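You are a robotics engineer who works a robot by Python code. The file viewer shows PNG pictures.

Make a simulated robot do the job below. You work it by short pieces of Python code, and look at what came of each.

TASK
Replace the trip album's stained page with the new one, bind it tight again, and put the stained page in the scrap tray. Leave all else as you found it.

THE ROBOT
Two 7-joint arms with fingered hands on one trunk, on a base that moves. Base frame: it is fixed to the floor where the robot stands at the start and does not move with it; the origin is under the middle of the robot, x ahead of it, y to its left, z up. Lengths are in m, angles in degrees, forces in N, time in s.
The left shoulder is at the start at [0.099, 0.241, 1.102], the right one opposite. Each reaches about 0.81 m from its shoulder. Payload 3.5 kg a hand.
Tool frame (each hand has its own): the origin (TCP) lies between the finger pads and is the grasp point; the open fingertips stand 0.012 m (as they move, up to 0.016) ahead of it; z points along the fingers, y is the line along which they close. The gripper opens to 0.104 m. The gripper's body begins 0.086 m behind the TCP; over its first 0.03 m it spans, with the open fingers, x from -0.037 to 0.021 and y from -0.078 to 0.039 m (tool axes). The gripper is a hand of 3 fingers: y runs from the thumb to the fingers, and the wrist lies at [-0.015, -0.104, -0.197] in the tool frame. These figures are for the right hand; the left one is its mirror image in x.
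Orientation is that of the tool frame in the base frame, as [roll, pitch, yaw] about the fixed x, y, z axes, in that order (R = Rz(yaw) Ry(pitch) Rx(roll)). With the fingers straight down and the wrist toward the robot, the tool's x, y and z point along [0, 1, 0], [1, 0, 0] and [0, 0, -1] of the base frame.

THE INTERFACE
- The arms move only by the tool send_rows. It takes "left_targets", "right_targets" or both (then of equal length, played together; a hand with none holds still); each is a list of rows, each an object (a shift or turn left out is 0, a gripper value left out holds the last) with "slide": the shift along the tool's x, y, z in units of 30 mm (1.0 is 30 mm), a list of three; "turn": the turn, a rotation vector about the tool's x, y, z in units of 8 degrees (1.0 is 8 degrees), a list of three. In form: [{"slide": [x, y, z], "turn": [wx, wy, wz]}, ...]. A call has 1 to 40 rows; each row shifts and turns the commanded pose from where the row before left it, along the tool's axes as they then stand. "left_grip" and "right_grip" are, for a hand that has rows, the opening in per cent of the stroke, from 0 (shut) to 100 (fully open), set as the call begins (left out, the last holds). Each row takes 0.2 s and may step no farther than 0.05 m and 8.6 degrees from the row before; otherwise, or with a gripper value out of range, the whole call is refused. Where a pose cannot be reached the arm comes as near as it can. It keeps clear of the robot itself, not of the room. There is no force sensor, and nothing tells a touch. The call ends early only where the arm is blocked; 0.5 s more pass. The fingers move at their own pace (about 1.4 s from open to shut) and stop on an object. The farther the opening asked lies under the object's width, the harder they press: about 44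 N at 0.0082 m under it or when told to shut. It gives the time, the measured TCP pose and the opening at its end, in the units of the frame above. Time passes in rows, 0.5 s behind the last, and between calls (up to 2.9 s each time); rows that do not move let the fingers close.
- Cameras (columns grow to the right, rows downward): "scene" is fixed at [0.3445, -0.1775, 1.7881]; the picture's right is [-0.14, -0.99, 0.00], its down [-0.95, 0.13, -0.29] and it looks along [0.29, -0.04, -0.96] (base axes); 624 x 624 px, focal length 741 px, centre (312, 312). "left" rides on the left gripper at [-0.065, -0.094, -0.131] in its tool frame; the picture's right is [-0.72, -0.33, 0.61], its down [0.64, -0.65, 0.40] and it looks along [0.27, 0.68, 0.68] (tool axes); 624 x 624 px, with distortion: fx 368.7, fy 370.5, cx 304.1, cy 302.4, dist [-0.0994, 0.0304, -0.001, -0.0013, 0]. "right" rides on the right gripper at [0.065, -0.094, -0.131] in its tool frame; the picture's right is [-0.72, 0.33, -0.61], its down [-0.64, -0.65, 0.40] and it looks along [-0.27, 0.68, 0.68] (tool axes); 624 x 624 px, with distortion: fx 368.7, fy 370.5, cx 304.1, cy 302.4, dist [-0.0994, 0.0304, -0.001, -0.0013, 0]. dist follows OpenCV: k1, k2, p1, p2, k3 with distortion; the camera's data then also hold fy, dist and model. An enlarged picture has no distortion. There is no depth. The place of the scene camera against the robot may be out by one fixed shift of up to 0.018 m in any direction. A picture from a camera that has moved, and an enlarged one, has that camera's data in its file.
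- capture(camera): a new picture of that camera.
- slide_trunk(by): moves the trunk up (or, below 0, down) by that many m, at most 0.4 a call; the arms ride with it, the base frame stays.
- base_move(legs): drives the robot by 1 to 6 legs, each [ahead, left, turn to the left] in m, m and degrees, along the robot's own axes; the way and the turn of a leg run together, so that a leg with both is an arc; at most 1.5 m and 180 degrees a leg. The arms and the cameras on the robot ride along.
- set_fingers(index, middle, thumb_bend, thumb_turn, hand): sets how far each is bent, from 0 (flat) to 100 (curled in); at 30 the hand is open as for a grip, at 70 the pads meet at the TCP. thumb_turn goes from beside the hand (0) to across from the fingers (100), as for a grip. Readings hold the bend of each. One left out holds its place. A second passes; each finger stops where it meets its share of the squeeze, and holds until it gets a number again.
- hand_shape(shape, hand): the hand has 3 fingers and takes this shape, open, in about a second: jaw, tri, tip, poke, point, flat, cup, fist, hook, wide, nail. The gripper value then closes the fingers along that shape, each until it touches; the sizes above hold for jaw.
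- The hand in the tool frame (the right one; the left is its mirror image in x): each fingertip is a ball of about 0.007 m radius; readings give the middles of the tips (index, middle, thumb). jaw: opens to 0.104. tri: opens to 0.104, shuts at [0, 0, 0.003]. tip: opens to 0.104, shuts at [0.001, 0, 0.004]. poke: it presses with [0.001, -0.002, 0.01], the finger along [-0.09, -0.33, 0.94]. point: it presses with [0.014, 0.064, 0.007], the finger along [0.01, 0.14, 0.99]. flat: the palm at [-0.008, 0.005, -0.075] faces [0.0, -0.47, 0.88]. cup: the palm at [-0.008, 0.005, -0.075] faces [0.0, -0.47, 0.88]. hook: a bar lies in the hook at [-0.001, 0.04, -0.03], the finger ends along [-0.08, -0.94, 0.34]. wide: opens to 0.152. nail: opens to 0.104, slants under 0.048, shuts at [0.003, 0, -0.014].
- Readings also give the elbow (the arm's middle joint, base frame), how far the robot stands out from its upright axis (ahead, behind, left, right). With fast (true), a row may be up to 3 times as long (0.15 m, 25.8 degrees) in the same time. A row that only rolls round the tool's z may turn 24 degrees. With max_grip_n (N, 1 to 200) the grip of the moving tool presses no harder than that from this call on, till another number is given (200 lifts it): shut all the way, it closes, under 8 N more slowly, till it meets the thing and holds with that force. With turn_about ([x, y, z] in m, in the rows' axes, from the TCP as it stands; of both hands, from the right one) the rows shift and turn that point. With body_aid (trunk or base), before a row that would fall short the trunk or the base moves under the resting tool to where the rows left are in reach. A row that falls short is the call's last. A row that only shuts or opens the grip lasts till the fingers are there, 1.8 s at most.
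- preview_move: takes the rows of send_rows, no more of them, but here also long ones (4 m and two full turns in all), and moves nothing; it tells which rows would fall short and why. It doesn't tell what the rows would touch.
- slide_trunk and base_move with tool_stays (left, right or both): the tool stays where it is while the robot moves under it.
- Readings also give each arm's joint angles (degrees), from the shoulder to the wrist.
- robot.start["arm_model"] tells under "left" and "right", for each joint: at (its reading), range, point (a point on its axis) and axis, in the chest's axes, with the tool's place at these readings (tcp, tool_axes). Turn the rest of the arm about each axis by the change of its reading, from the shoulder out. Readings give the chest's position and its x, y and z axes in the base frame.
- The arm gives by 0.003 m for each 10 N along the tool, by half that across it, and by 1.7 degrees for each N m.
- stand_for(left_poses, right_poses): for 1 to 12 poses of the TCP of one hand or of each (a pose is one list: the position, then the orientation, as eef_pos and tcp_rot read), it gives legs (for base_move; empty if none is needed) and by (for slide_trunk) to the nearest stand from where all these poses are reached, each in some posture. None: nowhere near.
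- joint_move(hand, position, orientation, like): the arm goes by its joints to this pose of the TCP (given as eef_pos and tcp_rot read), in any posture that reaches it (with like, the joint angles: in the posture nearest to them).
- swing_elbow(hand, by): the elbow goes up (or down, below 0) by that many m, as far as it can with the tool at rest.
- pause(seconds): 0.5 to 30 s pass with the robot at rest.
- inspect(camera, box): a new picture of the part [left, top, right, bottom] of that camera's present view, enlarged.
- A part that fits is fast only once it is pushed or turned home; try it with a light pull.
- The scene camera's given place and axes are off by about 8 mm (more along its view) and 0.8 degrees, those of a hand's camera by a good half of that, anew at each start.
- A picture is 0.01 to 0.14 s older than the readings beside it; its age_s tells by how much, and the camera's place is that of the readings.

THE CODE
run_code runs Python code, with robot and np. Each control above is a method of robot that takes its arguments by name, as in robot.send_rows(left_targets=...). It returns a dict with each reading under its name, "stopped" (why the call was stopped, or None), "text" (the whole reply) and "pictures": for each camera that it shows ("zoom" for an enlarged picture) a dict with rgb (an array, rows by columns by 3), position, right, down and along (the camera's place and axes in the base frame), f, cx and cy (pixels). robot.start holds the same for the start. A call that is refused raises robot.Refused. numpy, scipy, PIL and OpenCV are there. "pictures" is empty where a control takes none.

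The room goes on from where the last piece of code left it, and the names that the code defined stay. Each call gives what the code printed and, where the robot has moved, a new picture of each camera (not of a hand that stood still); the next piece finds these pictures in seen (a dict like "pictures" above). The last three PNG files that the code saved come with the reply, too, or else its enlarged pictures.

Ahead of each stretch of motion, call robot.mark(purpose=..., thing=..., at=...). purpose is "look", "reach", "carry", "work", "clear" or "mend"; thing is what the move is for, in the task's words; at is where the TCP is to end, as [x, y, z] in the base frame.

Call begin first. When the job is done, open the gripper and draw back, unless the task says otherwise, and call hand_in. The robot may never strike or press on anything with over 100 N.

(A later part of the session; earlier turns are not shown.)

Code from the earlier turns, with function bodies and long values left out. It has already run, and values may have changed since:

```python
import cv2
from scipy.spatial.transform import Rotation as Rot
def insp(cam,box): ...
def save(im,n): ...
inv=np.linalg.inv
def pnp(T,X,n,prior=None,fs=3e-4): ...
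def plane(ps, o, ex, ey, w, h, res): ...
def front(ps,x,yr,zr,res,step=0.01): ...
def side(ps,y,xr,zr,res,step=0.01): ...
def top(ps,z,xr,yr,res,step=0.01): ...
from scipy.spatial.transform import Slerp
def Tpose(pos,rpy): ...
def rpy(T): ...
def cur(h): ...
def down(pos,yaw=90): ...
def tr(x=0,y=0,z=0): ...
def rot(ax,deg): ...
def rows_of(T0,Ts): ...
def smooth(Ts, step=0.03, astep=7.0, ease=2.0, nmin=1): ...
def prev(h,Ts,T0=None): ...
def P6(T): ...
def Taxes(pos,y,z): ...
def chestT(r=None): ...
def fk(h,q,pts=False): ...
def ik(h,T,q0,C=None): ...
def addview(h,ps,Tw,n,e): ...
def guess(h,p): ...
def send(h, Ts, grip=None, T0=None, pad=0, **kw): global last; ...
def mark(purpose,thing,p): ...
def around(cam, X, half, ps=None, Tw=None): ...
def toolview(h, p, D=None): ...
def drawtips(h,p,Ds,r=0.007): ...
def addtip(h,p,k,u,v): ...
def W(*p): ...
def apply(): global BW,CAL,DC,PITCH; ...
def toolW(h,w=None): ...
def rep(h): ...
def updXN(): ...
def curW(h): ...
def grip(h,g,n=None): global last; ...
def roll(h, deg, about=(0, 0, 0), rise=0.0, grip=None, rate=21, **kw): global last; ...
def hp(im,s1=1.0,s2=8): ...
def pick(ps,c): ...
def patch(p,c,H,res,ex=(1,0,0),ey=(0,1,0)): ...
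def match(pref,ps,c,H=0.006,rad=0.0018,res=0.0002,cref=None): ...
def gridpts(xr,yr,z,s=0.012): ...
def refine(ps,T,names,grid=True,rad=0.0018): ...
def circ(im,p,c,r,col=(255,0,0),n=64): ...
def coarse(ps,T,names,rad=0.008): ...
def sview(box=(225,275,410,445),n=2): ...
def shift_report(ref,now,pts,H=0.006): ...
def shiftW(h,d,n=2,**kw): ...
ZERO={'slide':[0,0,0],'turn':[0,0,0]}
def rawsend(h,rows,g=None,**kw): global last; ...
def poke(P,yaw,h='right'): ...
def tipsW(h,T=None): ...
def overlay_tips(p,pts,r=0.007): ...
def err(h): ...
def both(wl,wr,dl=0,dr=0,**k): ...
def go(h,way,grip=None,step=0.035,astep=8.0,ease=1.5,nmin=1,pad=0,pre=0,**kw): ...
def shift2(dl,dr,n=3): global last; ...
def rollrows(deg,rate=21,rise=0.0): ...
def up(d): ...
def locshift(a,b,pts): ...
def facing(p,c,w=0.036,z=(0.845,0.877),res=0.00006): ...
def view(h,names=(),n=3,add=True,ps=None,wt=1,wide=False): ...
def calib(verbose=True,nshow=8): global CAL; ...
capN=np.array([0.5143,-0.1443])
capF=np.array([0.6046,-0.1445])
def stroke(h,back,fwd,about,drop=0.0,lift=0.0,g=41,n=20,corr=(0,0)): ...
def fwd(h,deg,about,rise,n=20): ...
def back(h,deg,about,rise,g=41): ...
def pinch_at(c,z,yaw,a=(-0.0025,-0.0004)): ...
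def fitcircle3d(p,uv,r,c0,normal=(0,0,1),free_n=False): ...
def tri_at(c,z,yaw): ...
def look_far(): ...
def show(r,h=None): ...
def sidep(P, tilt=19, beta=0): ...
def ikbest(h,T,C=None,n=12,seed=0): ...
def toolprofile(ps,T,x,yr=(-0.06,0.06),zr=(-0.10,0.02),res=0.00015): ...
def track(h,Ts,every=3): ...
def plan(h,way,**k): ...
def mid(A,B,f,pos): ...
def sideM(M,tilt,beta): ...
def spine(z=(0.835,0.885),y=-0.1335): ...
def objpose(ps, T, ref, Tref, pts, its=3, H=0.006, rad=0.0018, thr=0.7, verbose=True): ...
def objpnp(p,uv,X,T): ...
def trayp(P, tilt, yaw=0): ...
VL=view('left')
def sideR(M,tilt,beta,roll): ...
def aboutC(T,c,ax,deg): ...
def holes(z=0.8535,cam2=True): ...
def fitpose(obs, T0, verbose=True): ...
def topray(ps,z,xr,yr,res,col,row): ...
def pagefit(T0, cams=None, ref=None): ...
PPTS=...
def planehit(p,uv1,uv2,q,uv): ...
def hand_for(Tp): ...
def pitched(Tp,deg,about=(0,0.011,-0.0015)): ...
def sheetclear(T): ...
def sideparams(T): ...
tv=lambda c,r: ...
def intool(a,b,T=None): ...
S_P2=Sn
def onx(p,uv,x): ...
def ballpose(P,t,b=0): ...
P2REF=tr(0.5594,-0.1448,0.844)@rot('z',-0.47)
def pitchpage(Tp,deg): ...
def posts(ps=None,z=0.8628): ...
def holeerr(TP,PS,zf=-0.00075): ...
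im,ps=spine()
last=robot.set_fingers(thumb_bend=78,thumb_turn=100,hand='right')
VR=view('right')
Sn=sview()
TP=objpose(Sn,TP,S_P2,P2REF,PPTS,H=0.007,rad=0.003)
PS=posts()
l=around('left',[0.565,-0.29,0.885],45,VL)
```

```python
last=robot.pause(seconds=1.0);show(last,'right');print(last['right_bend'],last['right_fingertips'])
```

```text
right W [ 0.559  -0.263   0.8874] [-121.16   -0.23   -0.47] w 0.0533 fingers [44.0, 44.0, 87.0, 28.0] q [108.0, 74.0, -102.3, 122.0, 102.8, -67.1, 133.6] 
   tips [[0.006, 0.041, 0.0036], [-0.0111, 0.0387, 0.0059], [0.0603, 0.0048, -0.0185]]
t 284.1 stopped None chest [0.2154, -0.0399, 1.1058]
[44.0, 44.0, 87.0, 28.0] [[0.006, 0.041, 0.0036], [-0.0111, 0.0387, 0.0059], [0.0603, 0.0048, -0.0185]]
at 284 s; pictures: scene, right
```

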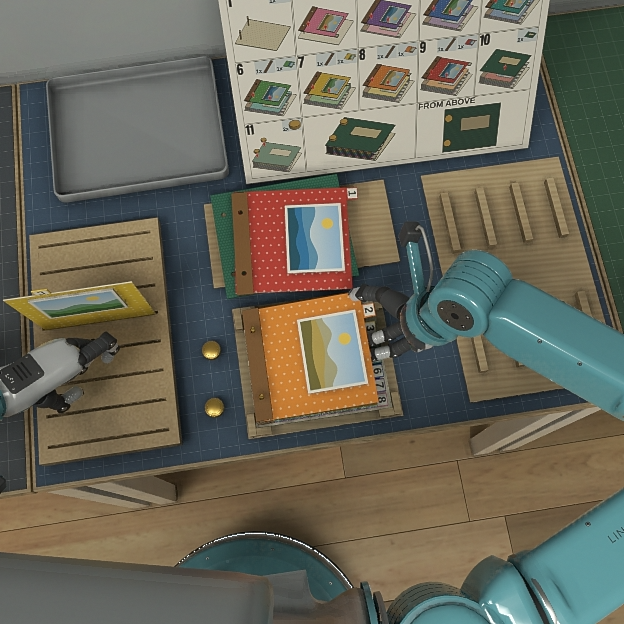

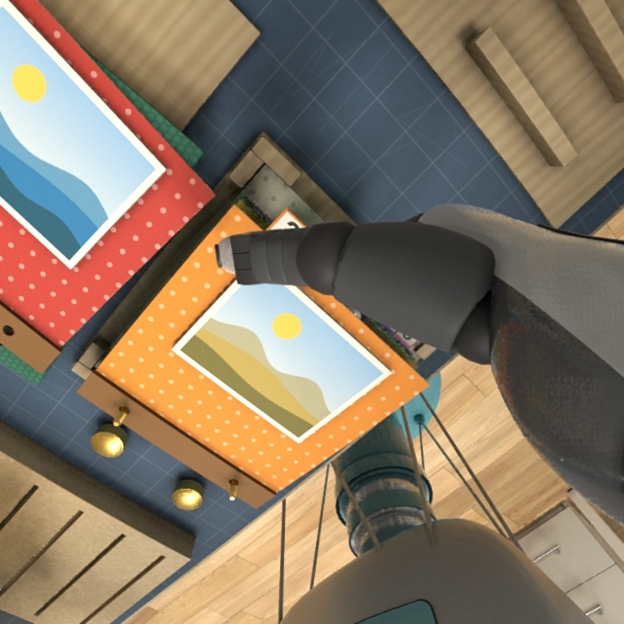

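```python
last=robot.send_rows(right_targets=[ZERO]*5,right_grip=58.0,max_grip_n=36);show(last,'right');print(last['right_shape'])
```

```text
right W [ 0.5582 -0.2624  0.8869] [-121.19   -0.25   -0.41] w 0.0595 jaw [47.0, 47.0, 48.0, 99.0] q [107.9, 74.0, -102.4, 122.0, 102.8, -66.9, 133.5] 
   tips [[0.0062, 0.0364, 0.0046], [-0.0107, 0.0371, 0.0045], [0.0003, -0.0373, 0.003]]
t 285.9 stopped None chest [0.2155, -0.0398, 1.1058]
jaw
at 286 s; pictures: scene, right
```

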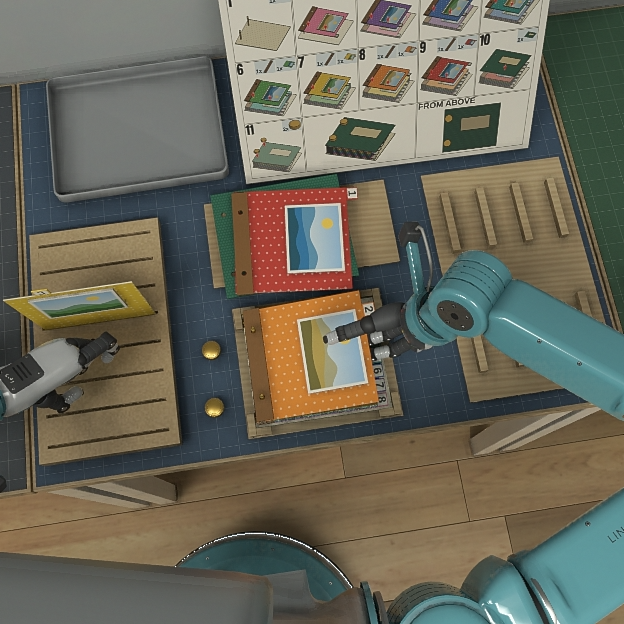

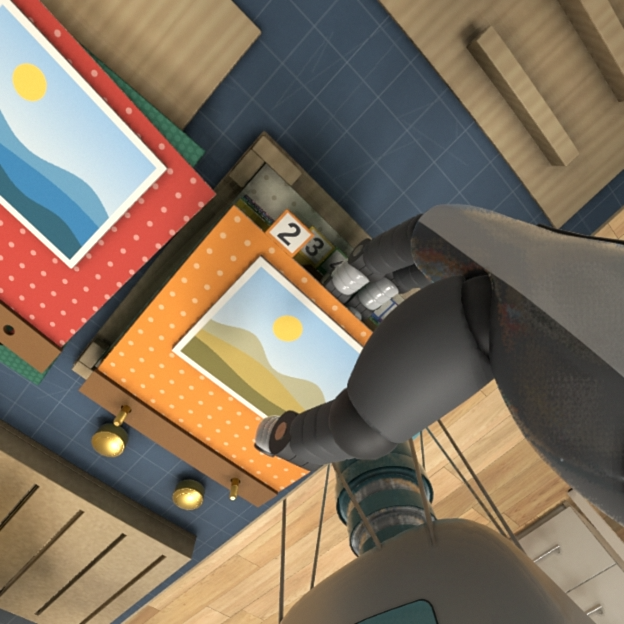

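```python
VR=view('right')
G=sideM([0.5590,-0.272,0.8742],21,0)
mark('reach','orange page',G)
go('right',[G],grip=12,step=0.01,astep=4,ease=0)
VR=view('right');Sn=sview()
TP=objpose(Sn,pitchpage(P2REF,-11),S_P2,P2REF,PPTS,H=0.007,rad=0.003)
PS=posts();print(PS);holeerr(TP,PS)
tp=[(inv(TP)@np.r_[t,1])[:3].round(4) for t in tipsW('right')];print('tips in page frame',tp)
if -0.134<tp[0][1]<-0.124 and -0.132<tp[2][1]<-0.12:
    grip('right',0,36)
    VR=view('right');Sn=sview()
    TP=objpose(Sn,pitchpage(P2REF,-12),S_P2,P2REF,PPTS,H=0.007,rad=0.003)
    TPr=objpose(VR,TP,S_P2,P2REF,PPTS,H=0.007,rad=0.003)
    PS=posts();print(PS);holeerr(TP,PS)
    print('tips in page frame',[(inv(TP)@np.r_[t,1])[:3].round(4) for t in tipsW('right')])
save(holes(0.849),'z1');im,ps=spine();save(im,'z2')
```

```text
right pts 0 37 med 0.74 max 1.48 mrad vs guess: deg [-0.12  0.    0.02] mm [ 1.3 -0.2 -0.4]
tool by camera [ 0.5593 -0.2624  0.8867] [-121.12   -0.16   -0.43]
3 rows
right W [ 0.558  -0.2764  0.8768] [-110.95   -0.      0.07] w 0.0162 jaw [64.0, 64.0, 62.0, 100.0] q [102.2, 78.4, -102.4, 116.5, 112.8, -60.7, 117.4] 
   tips [[0.0062, 0.0138, 0.0053], [-0.0109, 0.015, 0.0036], [-0.0001, -0.018, 0.0031]]
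t 286.9 stopped None chest [0.2155, -0.0398, 1.1058]
right pts 0 26 med 1.09 max 2.58 mrad vs guess: deg [-0.03 -0.08 -0.08] mm [ 0.2  0.2 -1.1]
tool by camera [ 0.5583 -0.276   0.8757] [-110.85   -0.06    0.1 ]
obj pts 22 med 0.02 [ 0.5578 -0.144   0.8451] [-10.4   -0.05  -0.24]
[[ 0.5136 -0.1447]
 [ 0.6038 -0.1449]]
holes-posts mm [[-0.81, 0.73], [-1.03, 0.59]] z [0.8444 0.8444]
tips in page frame [array([ 0.0073, -0.1326, -0.0083]), array([-0.0098, -0.1346, -0.0092]), array([ 0.001 , -0.1291,  0.0233])]
right W [ 0.5571 -0.275   0.8762] [-110.99    0.04    0.07] w 0.0006 jaw [70.0, 69.0, 71.0, 100.0] q [102.2, 78.4, -102.4, 116.6, 112.6, -60.7, 117.6] 
   tips [[0.0072, 0.0064, 0.0041], [-0.0069, 0.0076, 0.0039], [0.0, -0.006, 0.002]]
t 289.1 stopped None chest [0.2155, -0.0398, 1.1058]
right pts 0 26 med 0.81 max 1.72 mrad vs guess: deg [-0.07 -0.   -0.03] mm [ 1.6 -0.9 -0.4]
tool by camera [ 0.5585 -0.2758  0.8759] [-110.92    0.07    0.1 ]
obj pts 22 med 0.02 [ 0.5587 -0.1448  0.8475] [-11.16  -1.7   -0.03]
obj pts 21 med 0.07 [ 0.5587 -0.1448  0.8479] [-11.2   -1.61  -0.07]
[[ 0.5137 -0.1445]
 [ 0.6039 -0.1447]]
holes-posts mm [[0.08, -0.4], [-0.18, -0.2]] z [0.8455 0.8481]
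tips in page frame [array([ 0.0077, -0.1311, -0.0047]), array([-0.0064, -0.1316, -0.0054]), array([ 0.0009, -0.1311,  0.0081])]
at 289 s; pictures: scene, right, z1.png, z2.png
```

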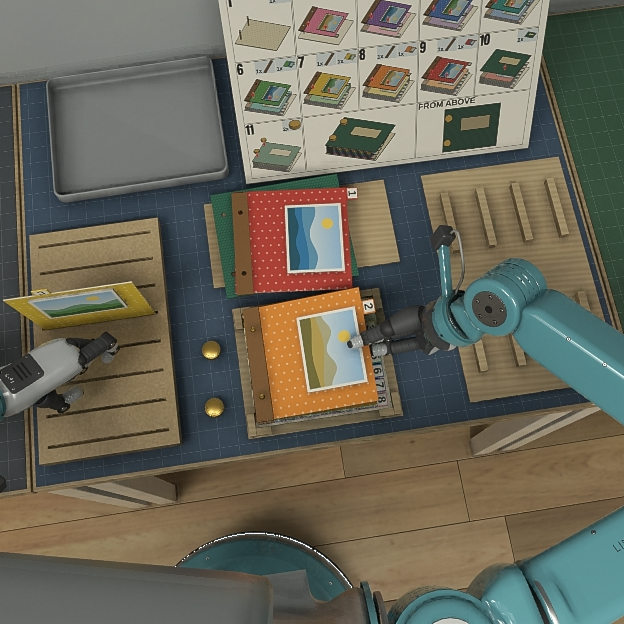

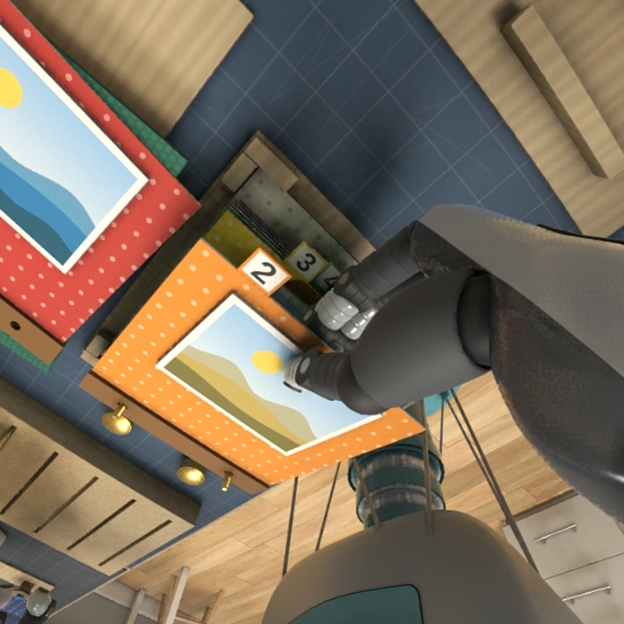

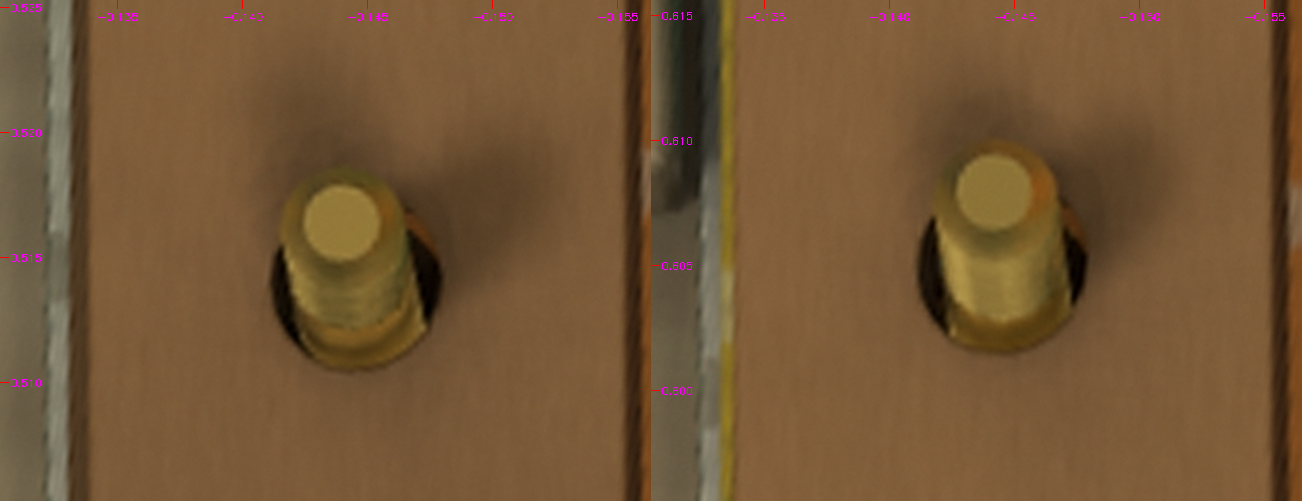

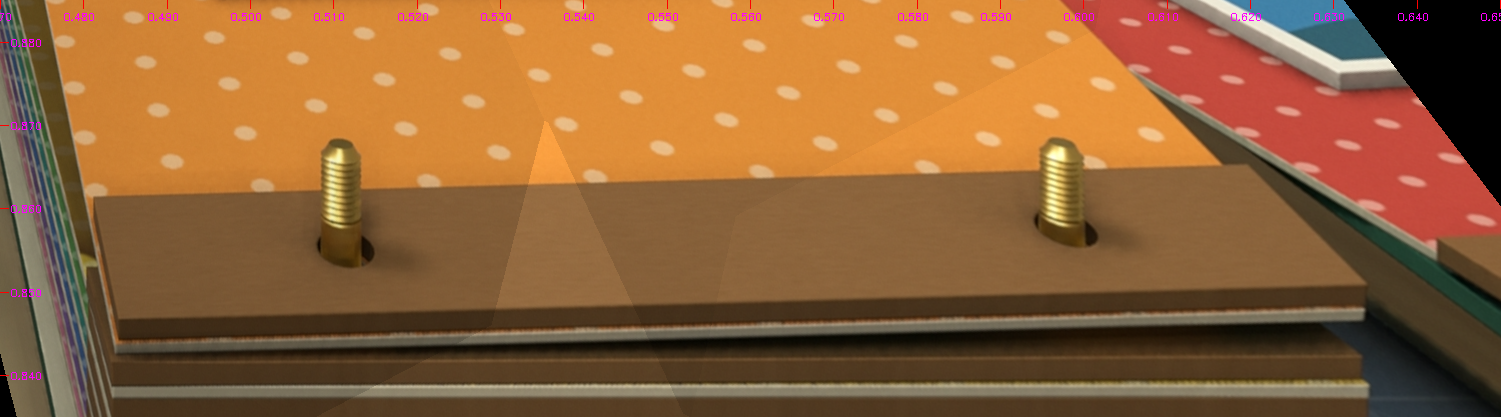

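```python
IH=inv(toolW('right'))@TP
def pagepose(mid_,z,pitch,roll=0,yaw=0): return tr(mid_[0],mid_[1],z)@rot('z',yaw)@rot('y',roll)@rot('x',pitch)
def postframe(PS): d=PS[1]-PS[0];return PS.mean(0),np.degrees(np.arctan2(d[1],d[0]))
pm,py=postframe(PS)
def hand_for(Tp): return Tp@inv(IH)
Pa=pagepose(pm+[0,0.0005],0.8565,-7.0,0,py)
print(sideparams(hand_for(Pa)))
mark('carry','orange page',[0.72,-0.305,0.85])
T0=toolW('right')
def pline(Pa,Pb,n):
    S_=Slerp([0,1],Rot.from_matrix([Pa[:3,:3],Pb[:3,:3]]));out=[]
    for i in range(1,n+1):
        T=np.eye(4);T[:3,:3]=S_(i/n).as_matrix();T[:3,3]=Pa[:3,3]+(Pb[:3,3]-Pa[:3,3])*i/n;out.append(T)
    return out
send('right',[hand_for(P) for P in pline(TP,Pa,4)],T0=T0)
VR=view('right');Sn=sview()
TP=objpose(Sn,Pa,S_P2,P2REF,PPTS,H=0.007,rad=0.003)
PS=posts();print(PS);holeerr(TP,PS)
print('tips in page frame',[(inv(TP)@np.r_[t,1])[:3].round(4) for t in tipsW('right')])
save(holes(0.858),'z1');im,ps=spine();save(im,'z2')
```

```text
(array([ 0.5591, -0.2735,  0.8743]), np.float64(16.8), np.float64(-0.6), np.float64(1.8))
right W [ 0.5598 -0.2765  0.8756] [-106.99    1.43    0.04] w 0.0 jaw [70.0, 70.0, 71.0, 100.0] q [100.2, 78.4, -102.1, 113.7, 118.0, -60.0, 112.6] 
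   tips [[0.006, 0.0067, 0.0037], [-0.0125, 0.0072, 0.0045], [-0.0008, -0.0053, 0.0019]]
t 290.4 stopped None chest [0.2155, -0.0398, 1.1058]
right pts 0 27 med 0.73 max 1.70 mrad vs guess: deg [-0.14  0.07  0.06] mm [-0.  -0.2 -0.9]
tool by camera [ 0.5593 -0.2766  0.875 ] [-106.96    1.6     0.04]
obj pts 22 med 0.02 [ 0.5575 -0.1445  0.8517] [-9.09  0.63 -0.31]
[[ 0.5135 -0.1445]
 [ 0.6038 -0.1447]]
holes-posts mm [[-0.97, 0.08], [-1.24, -0.17]] z [0.8514 0.8504]
tips in page frame [array([ 0.0081, -0.1313, -0.0051]), array([-0.0104, -0.1307, -0.0054]), array([ 0.0015, -0.1315,  0.0072])]
at 290 s; pictures: scene, right, z1.png, z2.png
```

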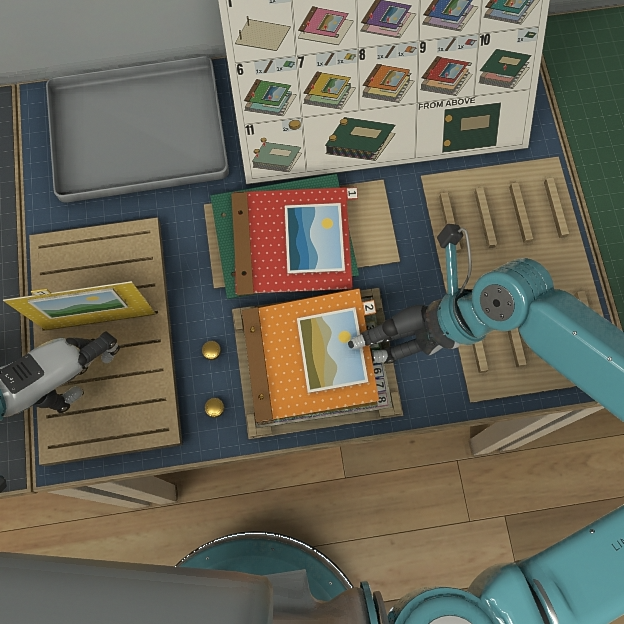

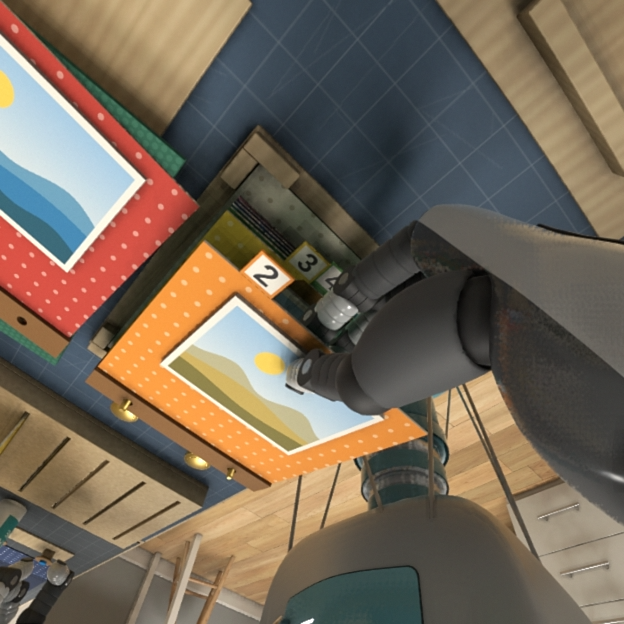

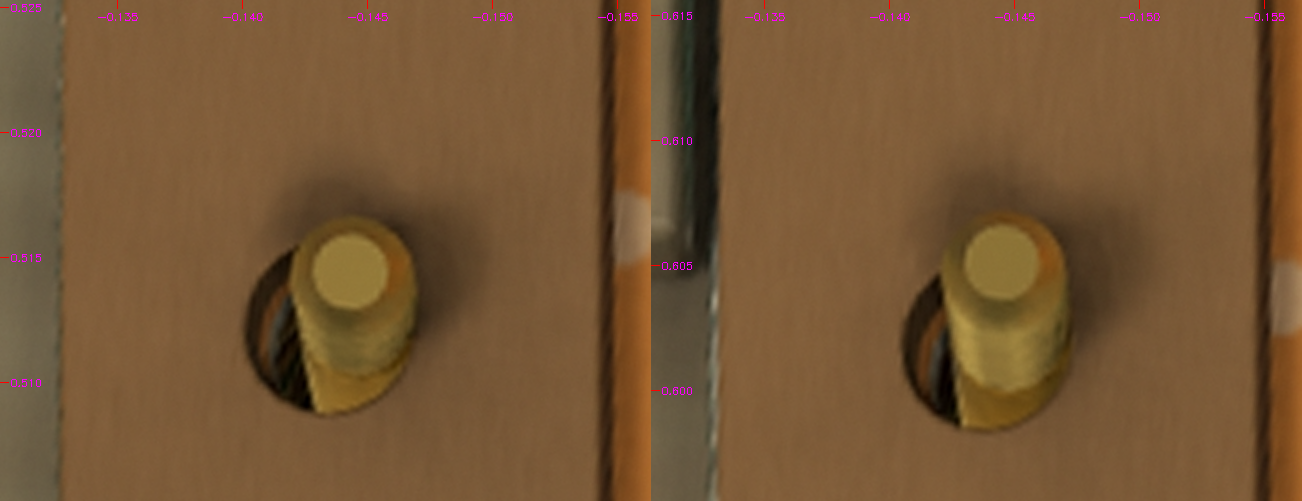

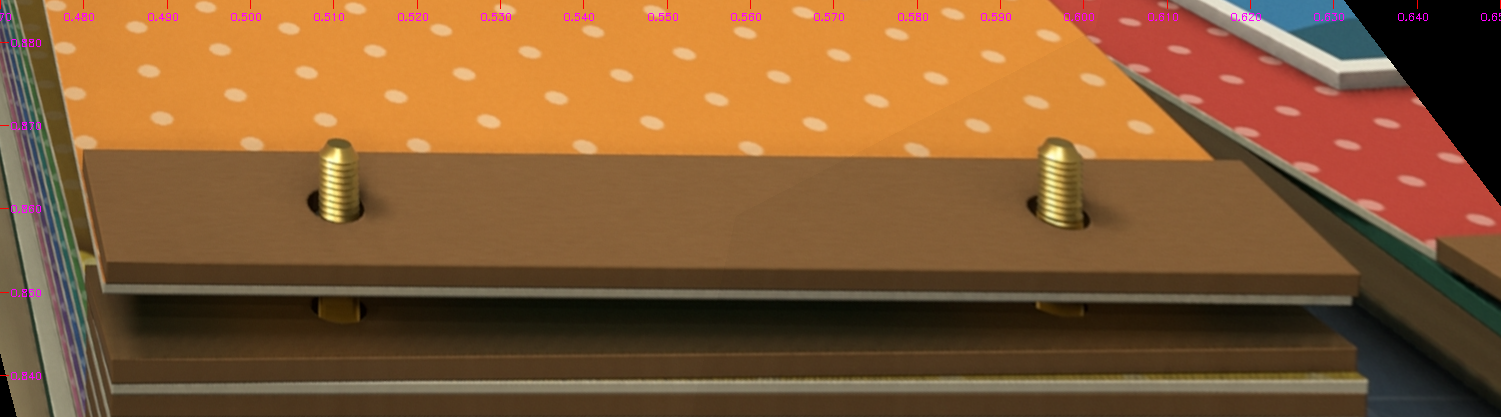

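```python
IH=inv(toolW('right'))@TP;pm,py=postframe(PS)
Pa=pagepose(pm+[0,0.0],0.854,-8.0,0.3,py);Pb=pagepose(pm+[0,0.0],0.877,0.0,0,py)
print(sideparams(hand_for(Pb)))
send('right',[hand_for(P) for P in [Pa]+pline(Pa,Pb,6)],T0=toolW('right'))
VR=view('right');Sn=sview()
TP=objpose(Sn,Pb,S_P2,P2REF,PPTS,H=0.007,rad=0.003)
PS=posts();print(PS);holeerr(TP,PS)
print('tips in page frame',[(inv(TP)@np.r_[t,1])[:3].round(4) for t in tipsW('right')])
save(holes(TP[2,3]+0.0029),'z1');im,ps=spine();save(im,'z2')
```

```text
(array([ 0.5605, -0.2753,  0.8787]), np.float64(7.9), np.float64(-0.5), np.float64(0.9))
right W [ 0.5616 -0.2783  0.88  ] [-97.93   1.     0.27] w 0.0 jaw [70.0, 70.0, 71.0, 100.0] q [95.8, 79.3, -101.2, 109.1, 129.6, -58.0, 99.9] 
   tips [[0.006, 0.0067, 0.0037], [-0.0127, 0.0069, 0.0028], [0.0, -0.006, 0.0013]]
t 292.0 stopped None chest [0.2155, -0.0399, 1.1058]
right pts 0 20 med 0.91 max 1.84 mrad vs guess: deg [0.09 0.12 0.03] mm [-0.4 -0.   0.5]
tool by camera [ 0.5611 -0.2787  0.8802] [-98.07   1.01   0.29]
obj pts 22 med 0.02 [ 0.5564 -0.1447  0.8743] [-1.89  2.89  1.09]
[[ 0.5137 -0.1446]
 [ 0.604  -0.1435]]
holes-posts mm [[-2.31, -0.96], [-2.7, -0.41]] z [0.8758 0.8712]
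tips in page frame [array([ 0.0082, -0.1313, -0.0052]), array([-0.0105, -0.1319, -0.0059]), array([ 0.0017, -0.1322,  0.0075])]
at 292 s; pictures: scene, right, z1.png, z2.png
```

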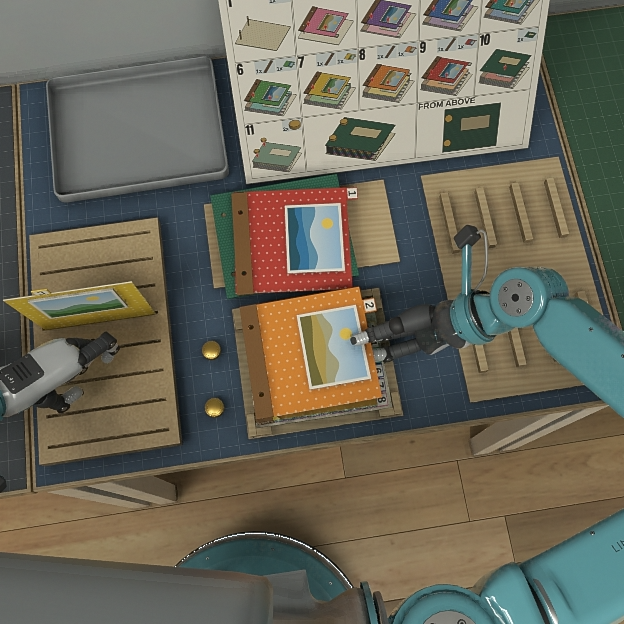

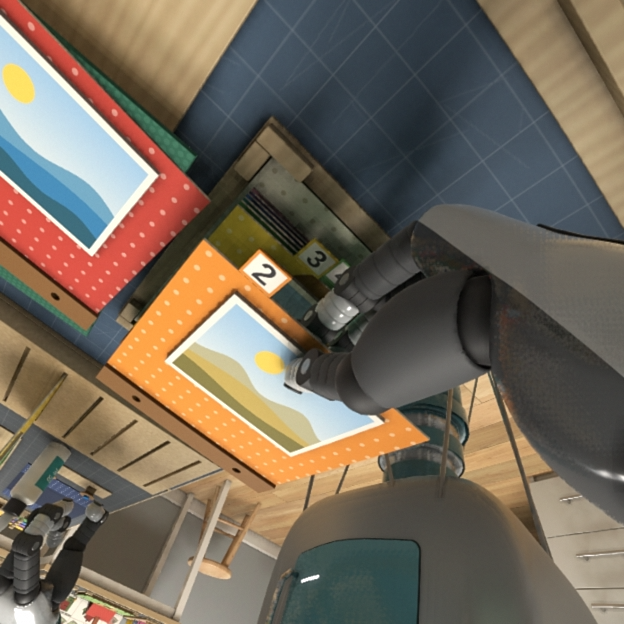

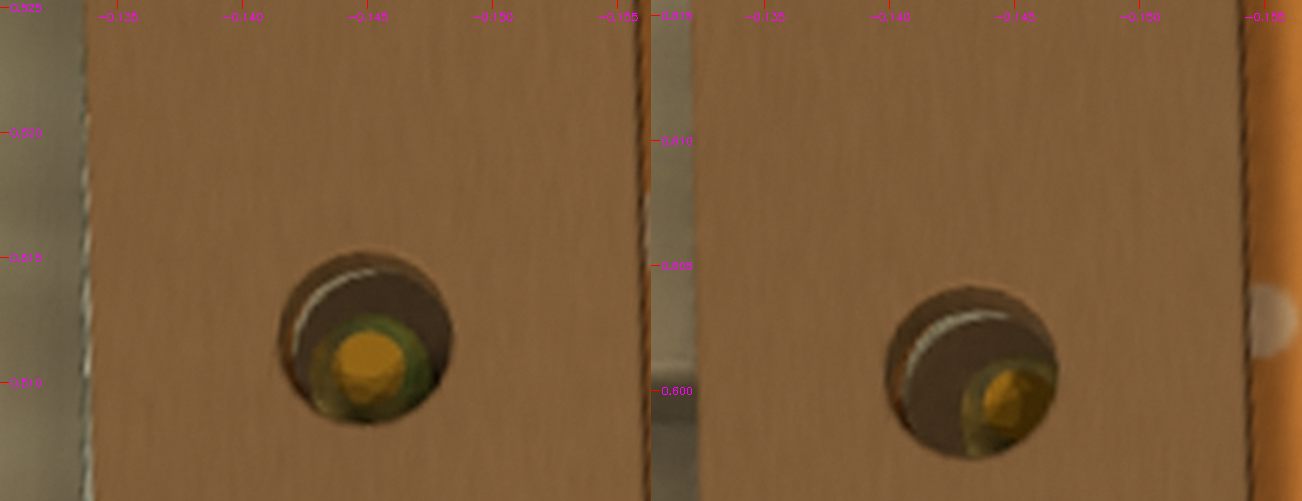

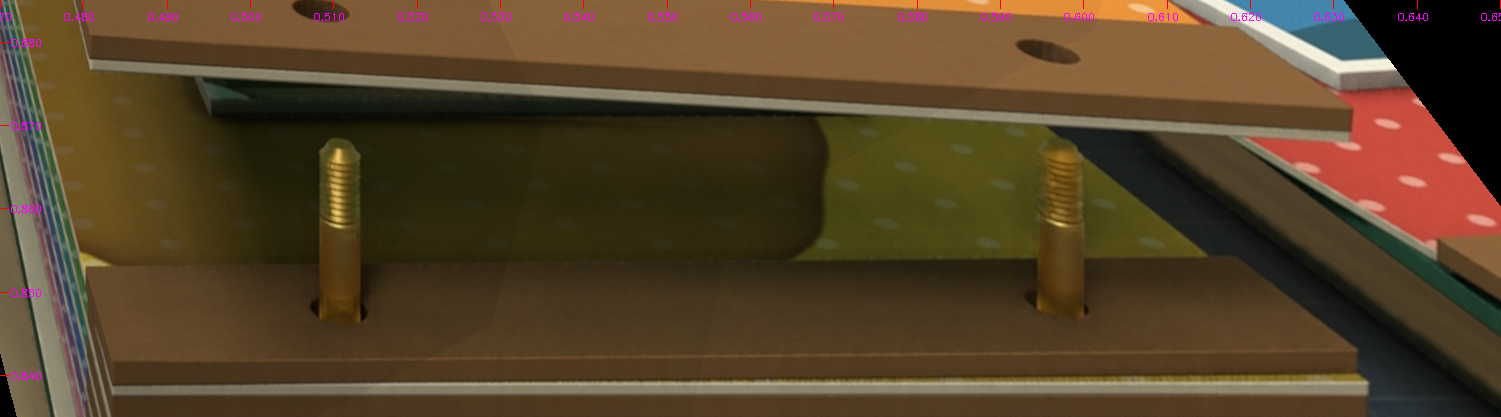

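```python
IH=inv(toolW('right'))@TP
PF2=pagepose([0.732,-0.1765],0.8490,0,0,-3)
way=[hand_for(p) for p in (pagepose([0.565,-0.160],0.885,-0.5,1.5,0.5),pagepose([0.62,-0.1765],0.887,0,0,-1),pagepose([0.70,-0.1765],0.878,-1,0,-2.6),pagepose([0.732,-0.1765],0.859,-3.5,0,-3))]
print(sideparams(way[-1]))
mark('carry','orange page',hand_for(PF2))
Ts=plan('right',way,step=0.018,astep=3,ease=2.5)
go('right',way,step=0.018,astep=3,ease=2.5)
VR=view('right');Sn=sview((190,160,420,330),2)
TP=objpose(Sn,toolW('right')@IH,S_P2,P2REF,PPTS,H=0.007,rad=0.004)
TPr=objpose(VR,TP,S_P2,P2REF,PPTS,H=0.007,rad=0.003)
print('tips in page frame',[(inv(TP)@np.r_[t,1])[:3].round(4) for t in tipsW('right')])
save(top(Sn,0.858,(0.62,0.84),(-0.39,-0.10),0.00022),'z1')
```

```text
(array([ 0.7271, -0.3068,  0.8682]), np.float64(9.6), np.float64(4.1), np.float64(-1.9))
13 every row is in reach
13 rows
right W [ 0.7259 -0.3092  0.867 ] [-99.45  -1.83  -3.63] w 0.0 jaw [70.0, 70.0, 71.0, 100.0] q [94.7, 52.5, -99.4, 62.8, 138.9, -67.8, 86.6] 
   tips [[0.0048, 0.0073, 0.0039], [-0.0127, 0.0069, 0.0028], [0.0, -0.006, 0.0013]]
t 295.1 stopped None chest [0.2144, -0.0384, 1.1072]
right pts 0 17 med 0.35 max 0.84 mrad vs guess: deg [-0.12 -0.07 -0.03] mm [ 1.3 -0.  -0.1]
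tool by camera [ 0.7272 -0.3089  0.8672] [-99.3   -1.8   -3.63]
obj pts 22 med 0.02 [ 0.7315 -0.1754  0.8573] [-3.44  0.55 -2.68]
obj pts 20 med 0.07 [ 0.7313 -0.1753  0.8577] [-3.46  0.62 -2.72]
tips in page frame [array([ 0.007 , -0.1309, -0.0056]), array([-0.0105, -0.1317, -0.0058]), array([ 0.0016, -0.1321,  0.0076])]
at 295 s; pictures: scene, right, z1.png
```

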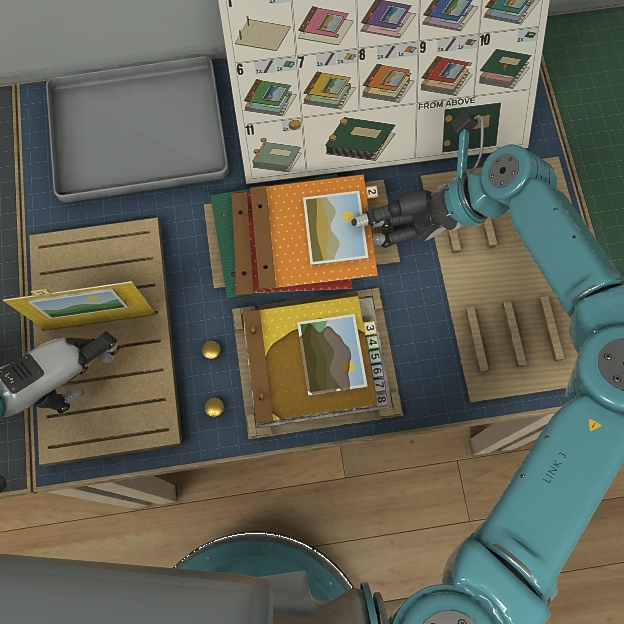

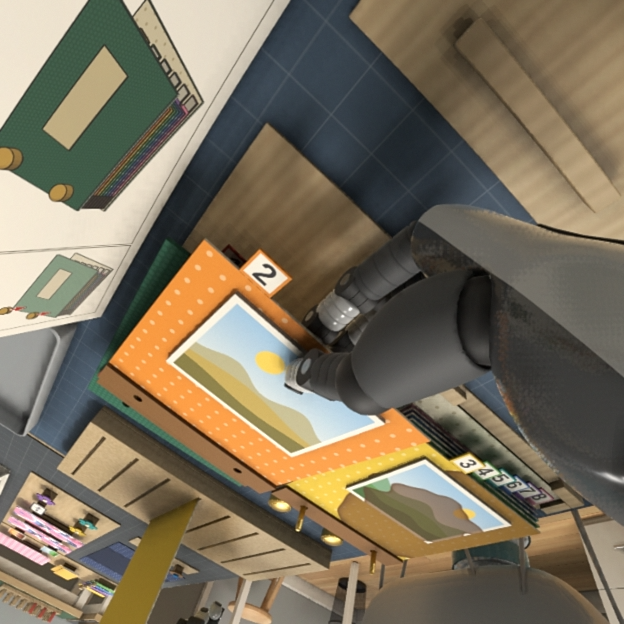

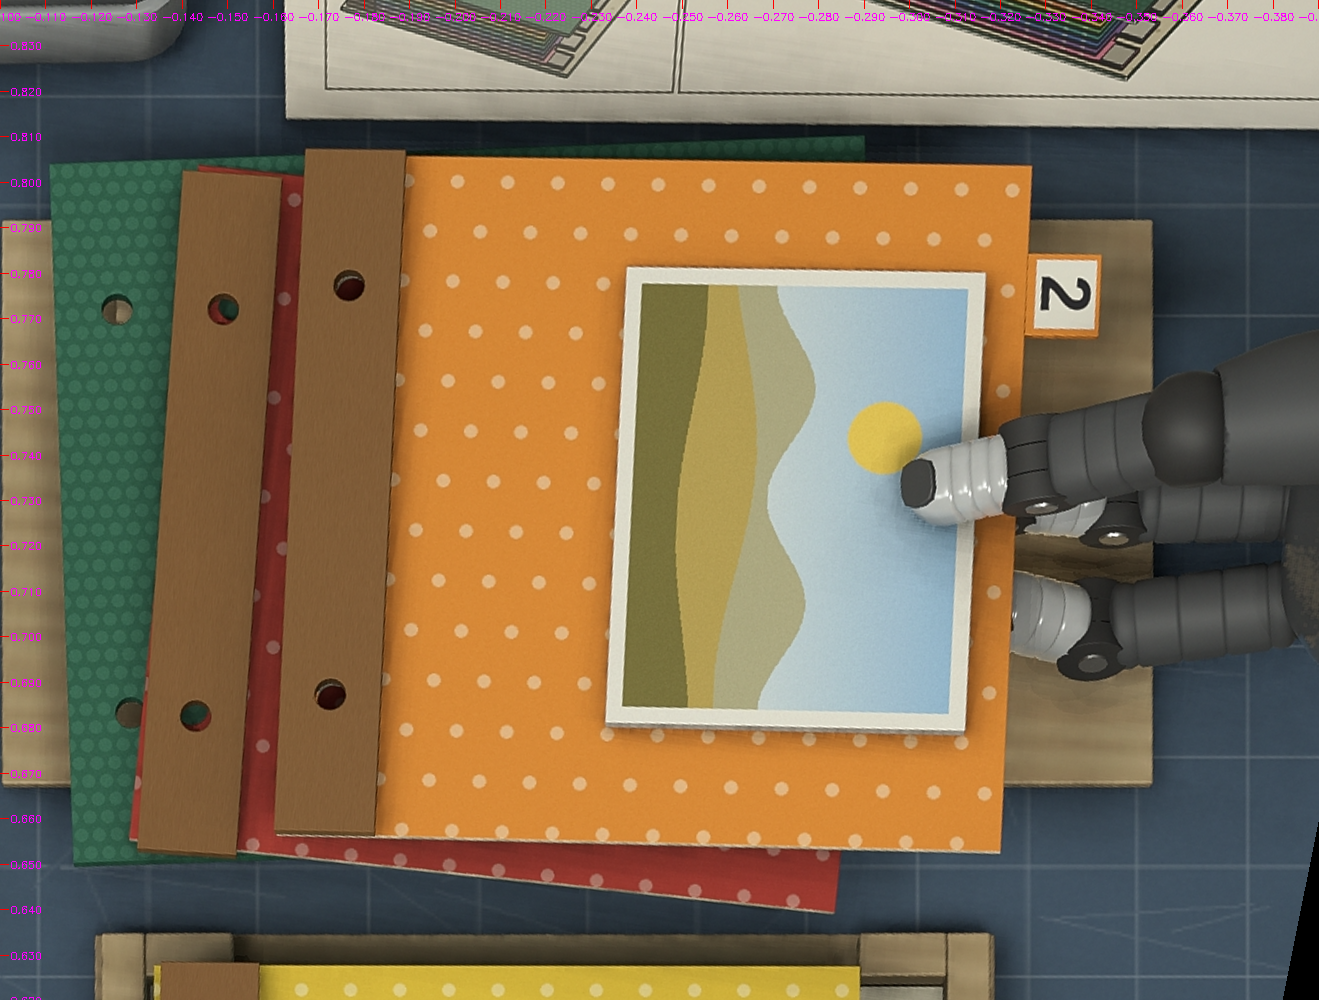

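```python
m,t,b,r=sideparams(toolW('right'));print(m,t,b,r)
T0=toolW('right')
W1=sideR(m+[0,-0.0010,-0.0095],t+1.5,b,r-0.3)
send('right',smooth([T0,W1],0.005,3,1),T0=T0)
W2=sideR([m[0],m[1]-0.0012,0.8506],28,b,0)
send('right',[W1]+smooth([W1,sideR([m[0],m[1]-0.0011,0.8555],19,b,-1),W2],0.005,4,1),T0=W1,max_grip_n=8)
mark('clear','orange page',tr(0,-0.03,0)@W2)
grip('right',12)
VR=view('right');Sn=sview((190,160,420,330),2)
TP=objpose(Sn,PF2,S_P2,P2REF,PPTS,H=0.007,rad=0.004)
TPr=objpose(VR,TP,S_P2,P2REF,PPTS,H=0.007,rad=0.003)
print('tips in page frame',[(inv(TP)@np.r_[t,1])[:3].round(4) for t in tipsW('right')])
save(top(Sn,0.849,(0.62,0.84),(-0.39,-0.10),0.00022),'z1')
save(insp('left',[250,120,430,300])['rgb'],'z2')
```

```text
[ 0.7274 -0.3055  0.8666] 9.3 3.9 -1.8
right W [ 0.7252 -0.3095  0.8584] [-100.68   -2.23   -3.67] w 0.0005 jaw [70.0, 70.0, 71.0, 100.0] q [94.3, 52.4, -99.7, 63.1, 137.7, -66.7, 86.6] 
   tips [[0.0057, 0.0056, 0.0037], [-0.0055, 0.0077, 0.0027], [0.0, -0.006, 0.0013]]
t 296.3 stopped None chest [0.2144, -0.0384, 1.1072]
right W [ 0.7252 -0.3107  0.8543] [-117.91   -0.23   -3.7 ] w 0.0001 jaw [69.0, 69.0, 70.0, 100.0] q [103.8, 50.3, -107.2, 70.6, 121.5, -66.6, 103.8] 
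   tips [[0.0064, 0.0082, 0.0035], [-0.0099, 0.0078, 0.0034], [-0.0003, -0.008, 0.0039]]
t 298.1 stopped None chest [0.2144, -0.0384, 1.1072]
right W [ 0.7267 -0.3109  0.8543] [-117.98   -0.23   -3.78] w 0.0112 jaw [64.0, 65.0, 66.0, 100.0] q [103.9, 50.3, -107.3, 70.8, 121.3, -66.6, 104.1] 
   tips [[0.006, 0.0133, 0.0041], [-0.0114, 0.0126, 0.0029], [0.0004, -0.0137, 0.0038]]
t 299.4 stopped None chest [0.2144, -0.0384, 1.1072]
right pts 0 9 med 0.41 max 0.70 mrad vs guess: deg [-0.05  0.16  0.05] mm [ 0.4  0.4 -1.2]
tool by camera [ 0.7266 -0.3107  0.8532] [-118.06   -0.08   -3.76]
obj pts 22 med 0.02 [ 0.733  -0.1764  0.8494] [ 0.13 -0.67 -3.39]
obj pts 17 med 0.09 [ 0.733  -0.1764  0.8494] [ 0.05 -0.51 -3.45]
tips in page frame [array([ 0.0074, -0.1371, -0.0096]), array([-0.0099, -0.1377, -0.0083]), array([ 0.0022, -0.1246,  0.0144])]
at 299 s; pictures: scene, right, z1.png, z2.png
```

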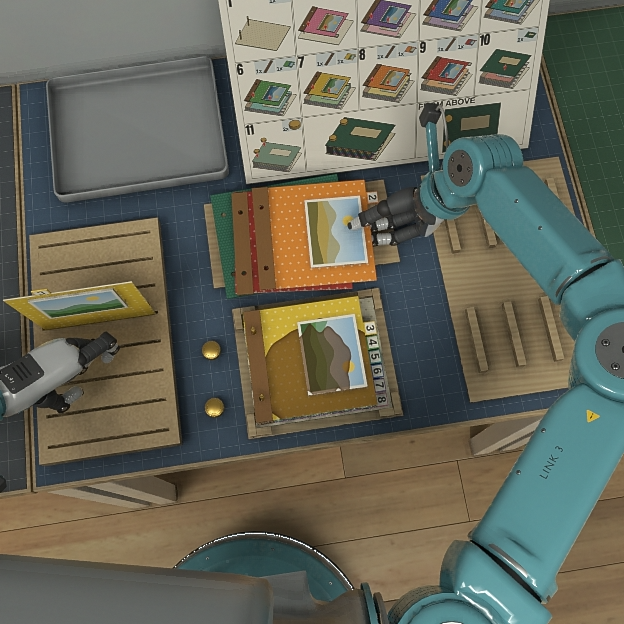

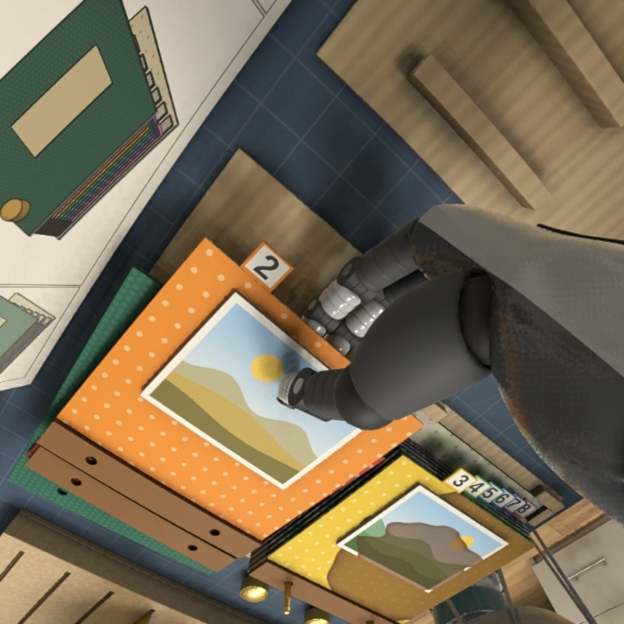

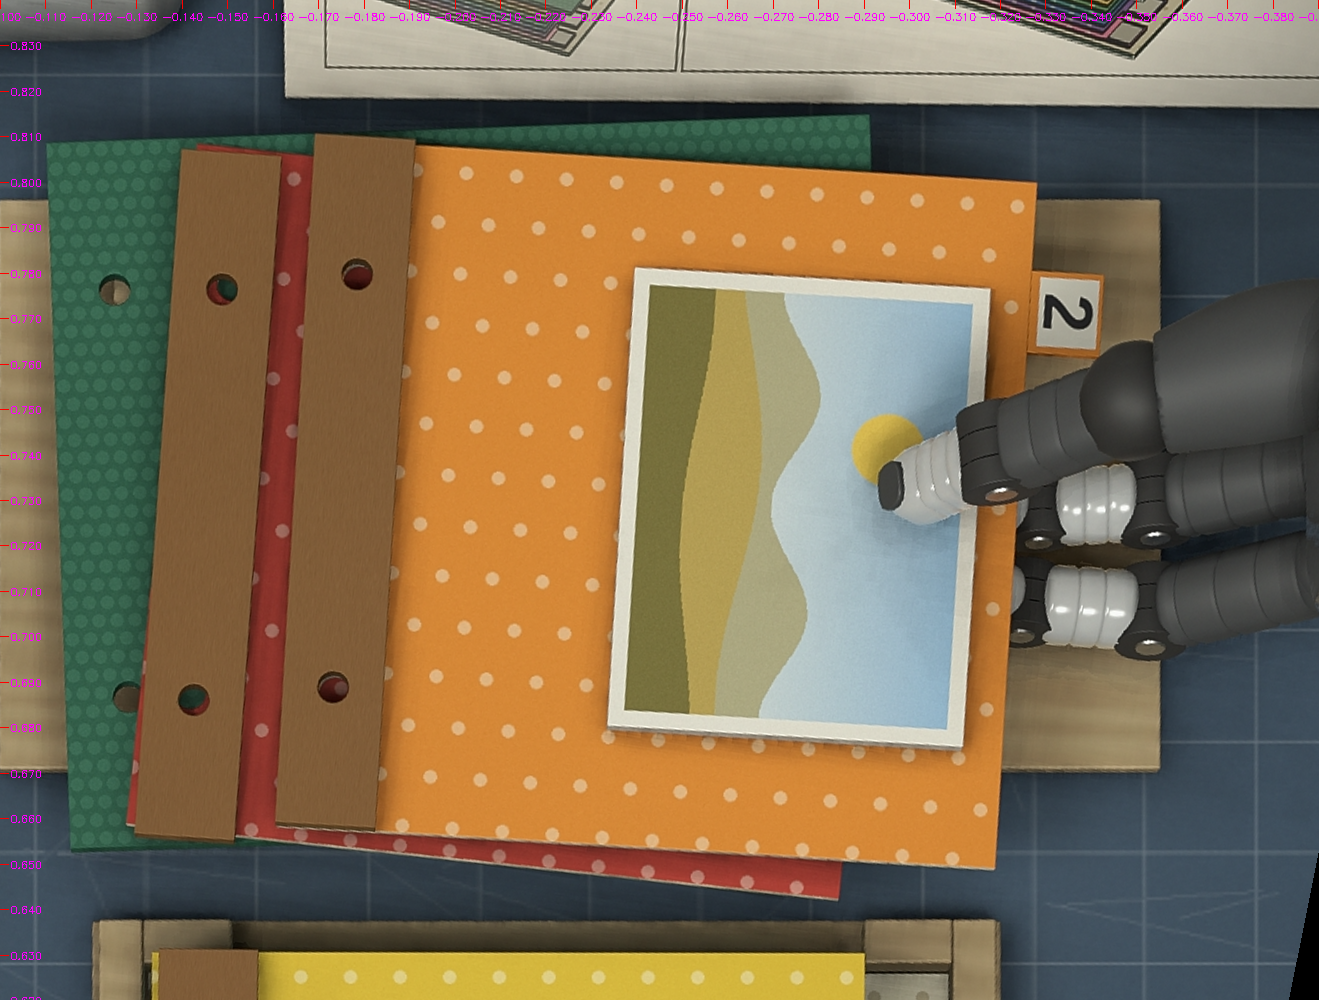

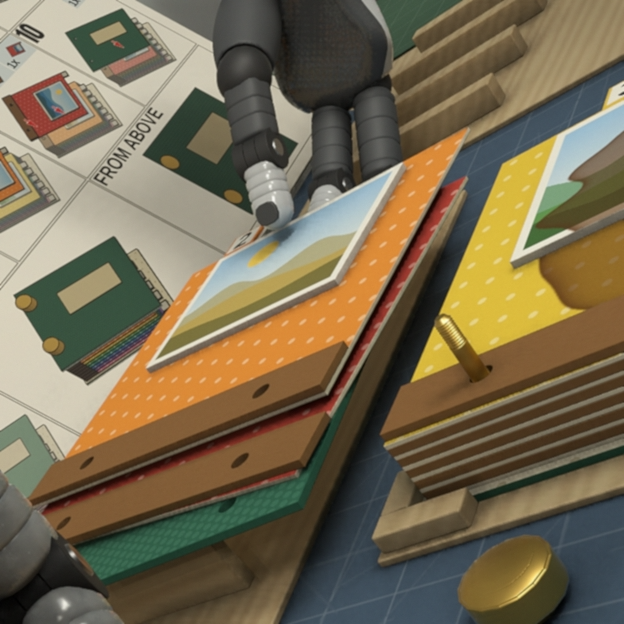

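```python
PAGE2=TP.copy();H2REL=inv(TP)@toolW('right')
S_P3=sview()
save(top(S_P3,0.8397,(0.47,0.65),(-0.33,-0.125),0.00016),'z1')
SR=sview((0,205,200,475),3)
save(top(SR,0.835,(0.44,0.80),(-0.06,0.19),0.00025),'z2')
PS=posts();print(PS)
```

```text
[[ 0.5135 -0.1445]
 [ 0.6037 -0.1447]]
at 299 s; pictures: z1.png, z2.png
```

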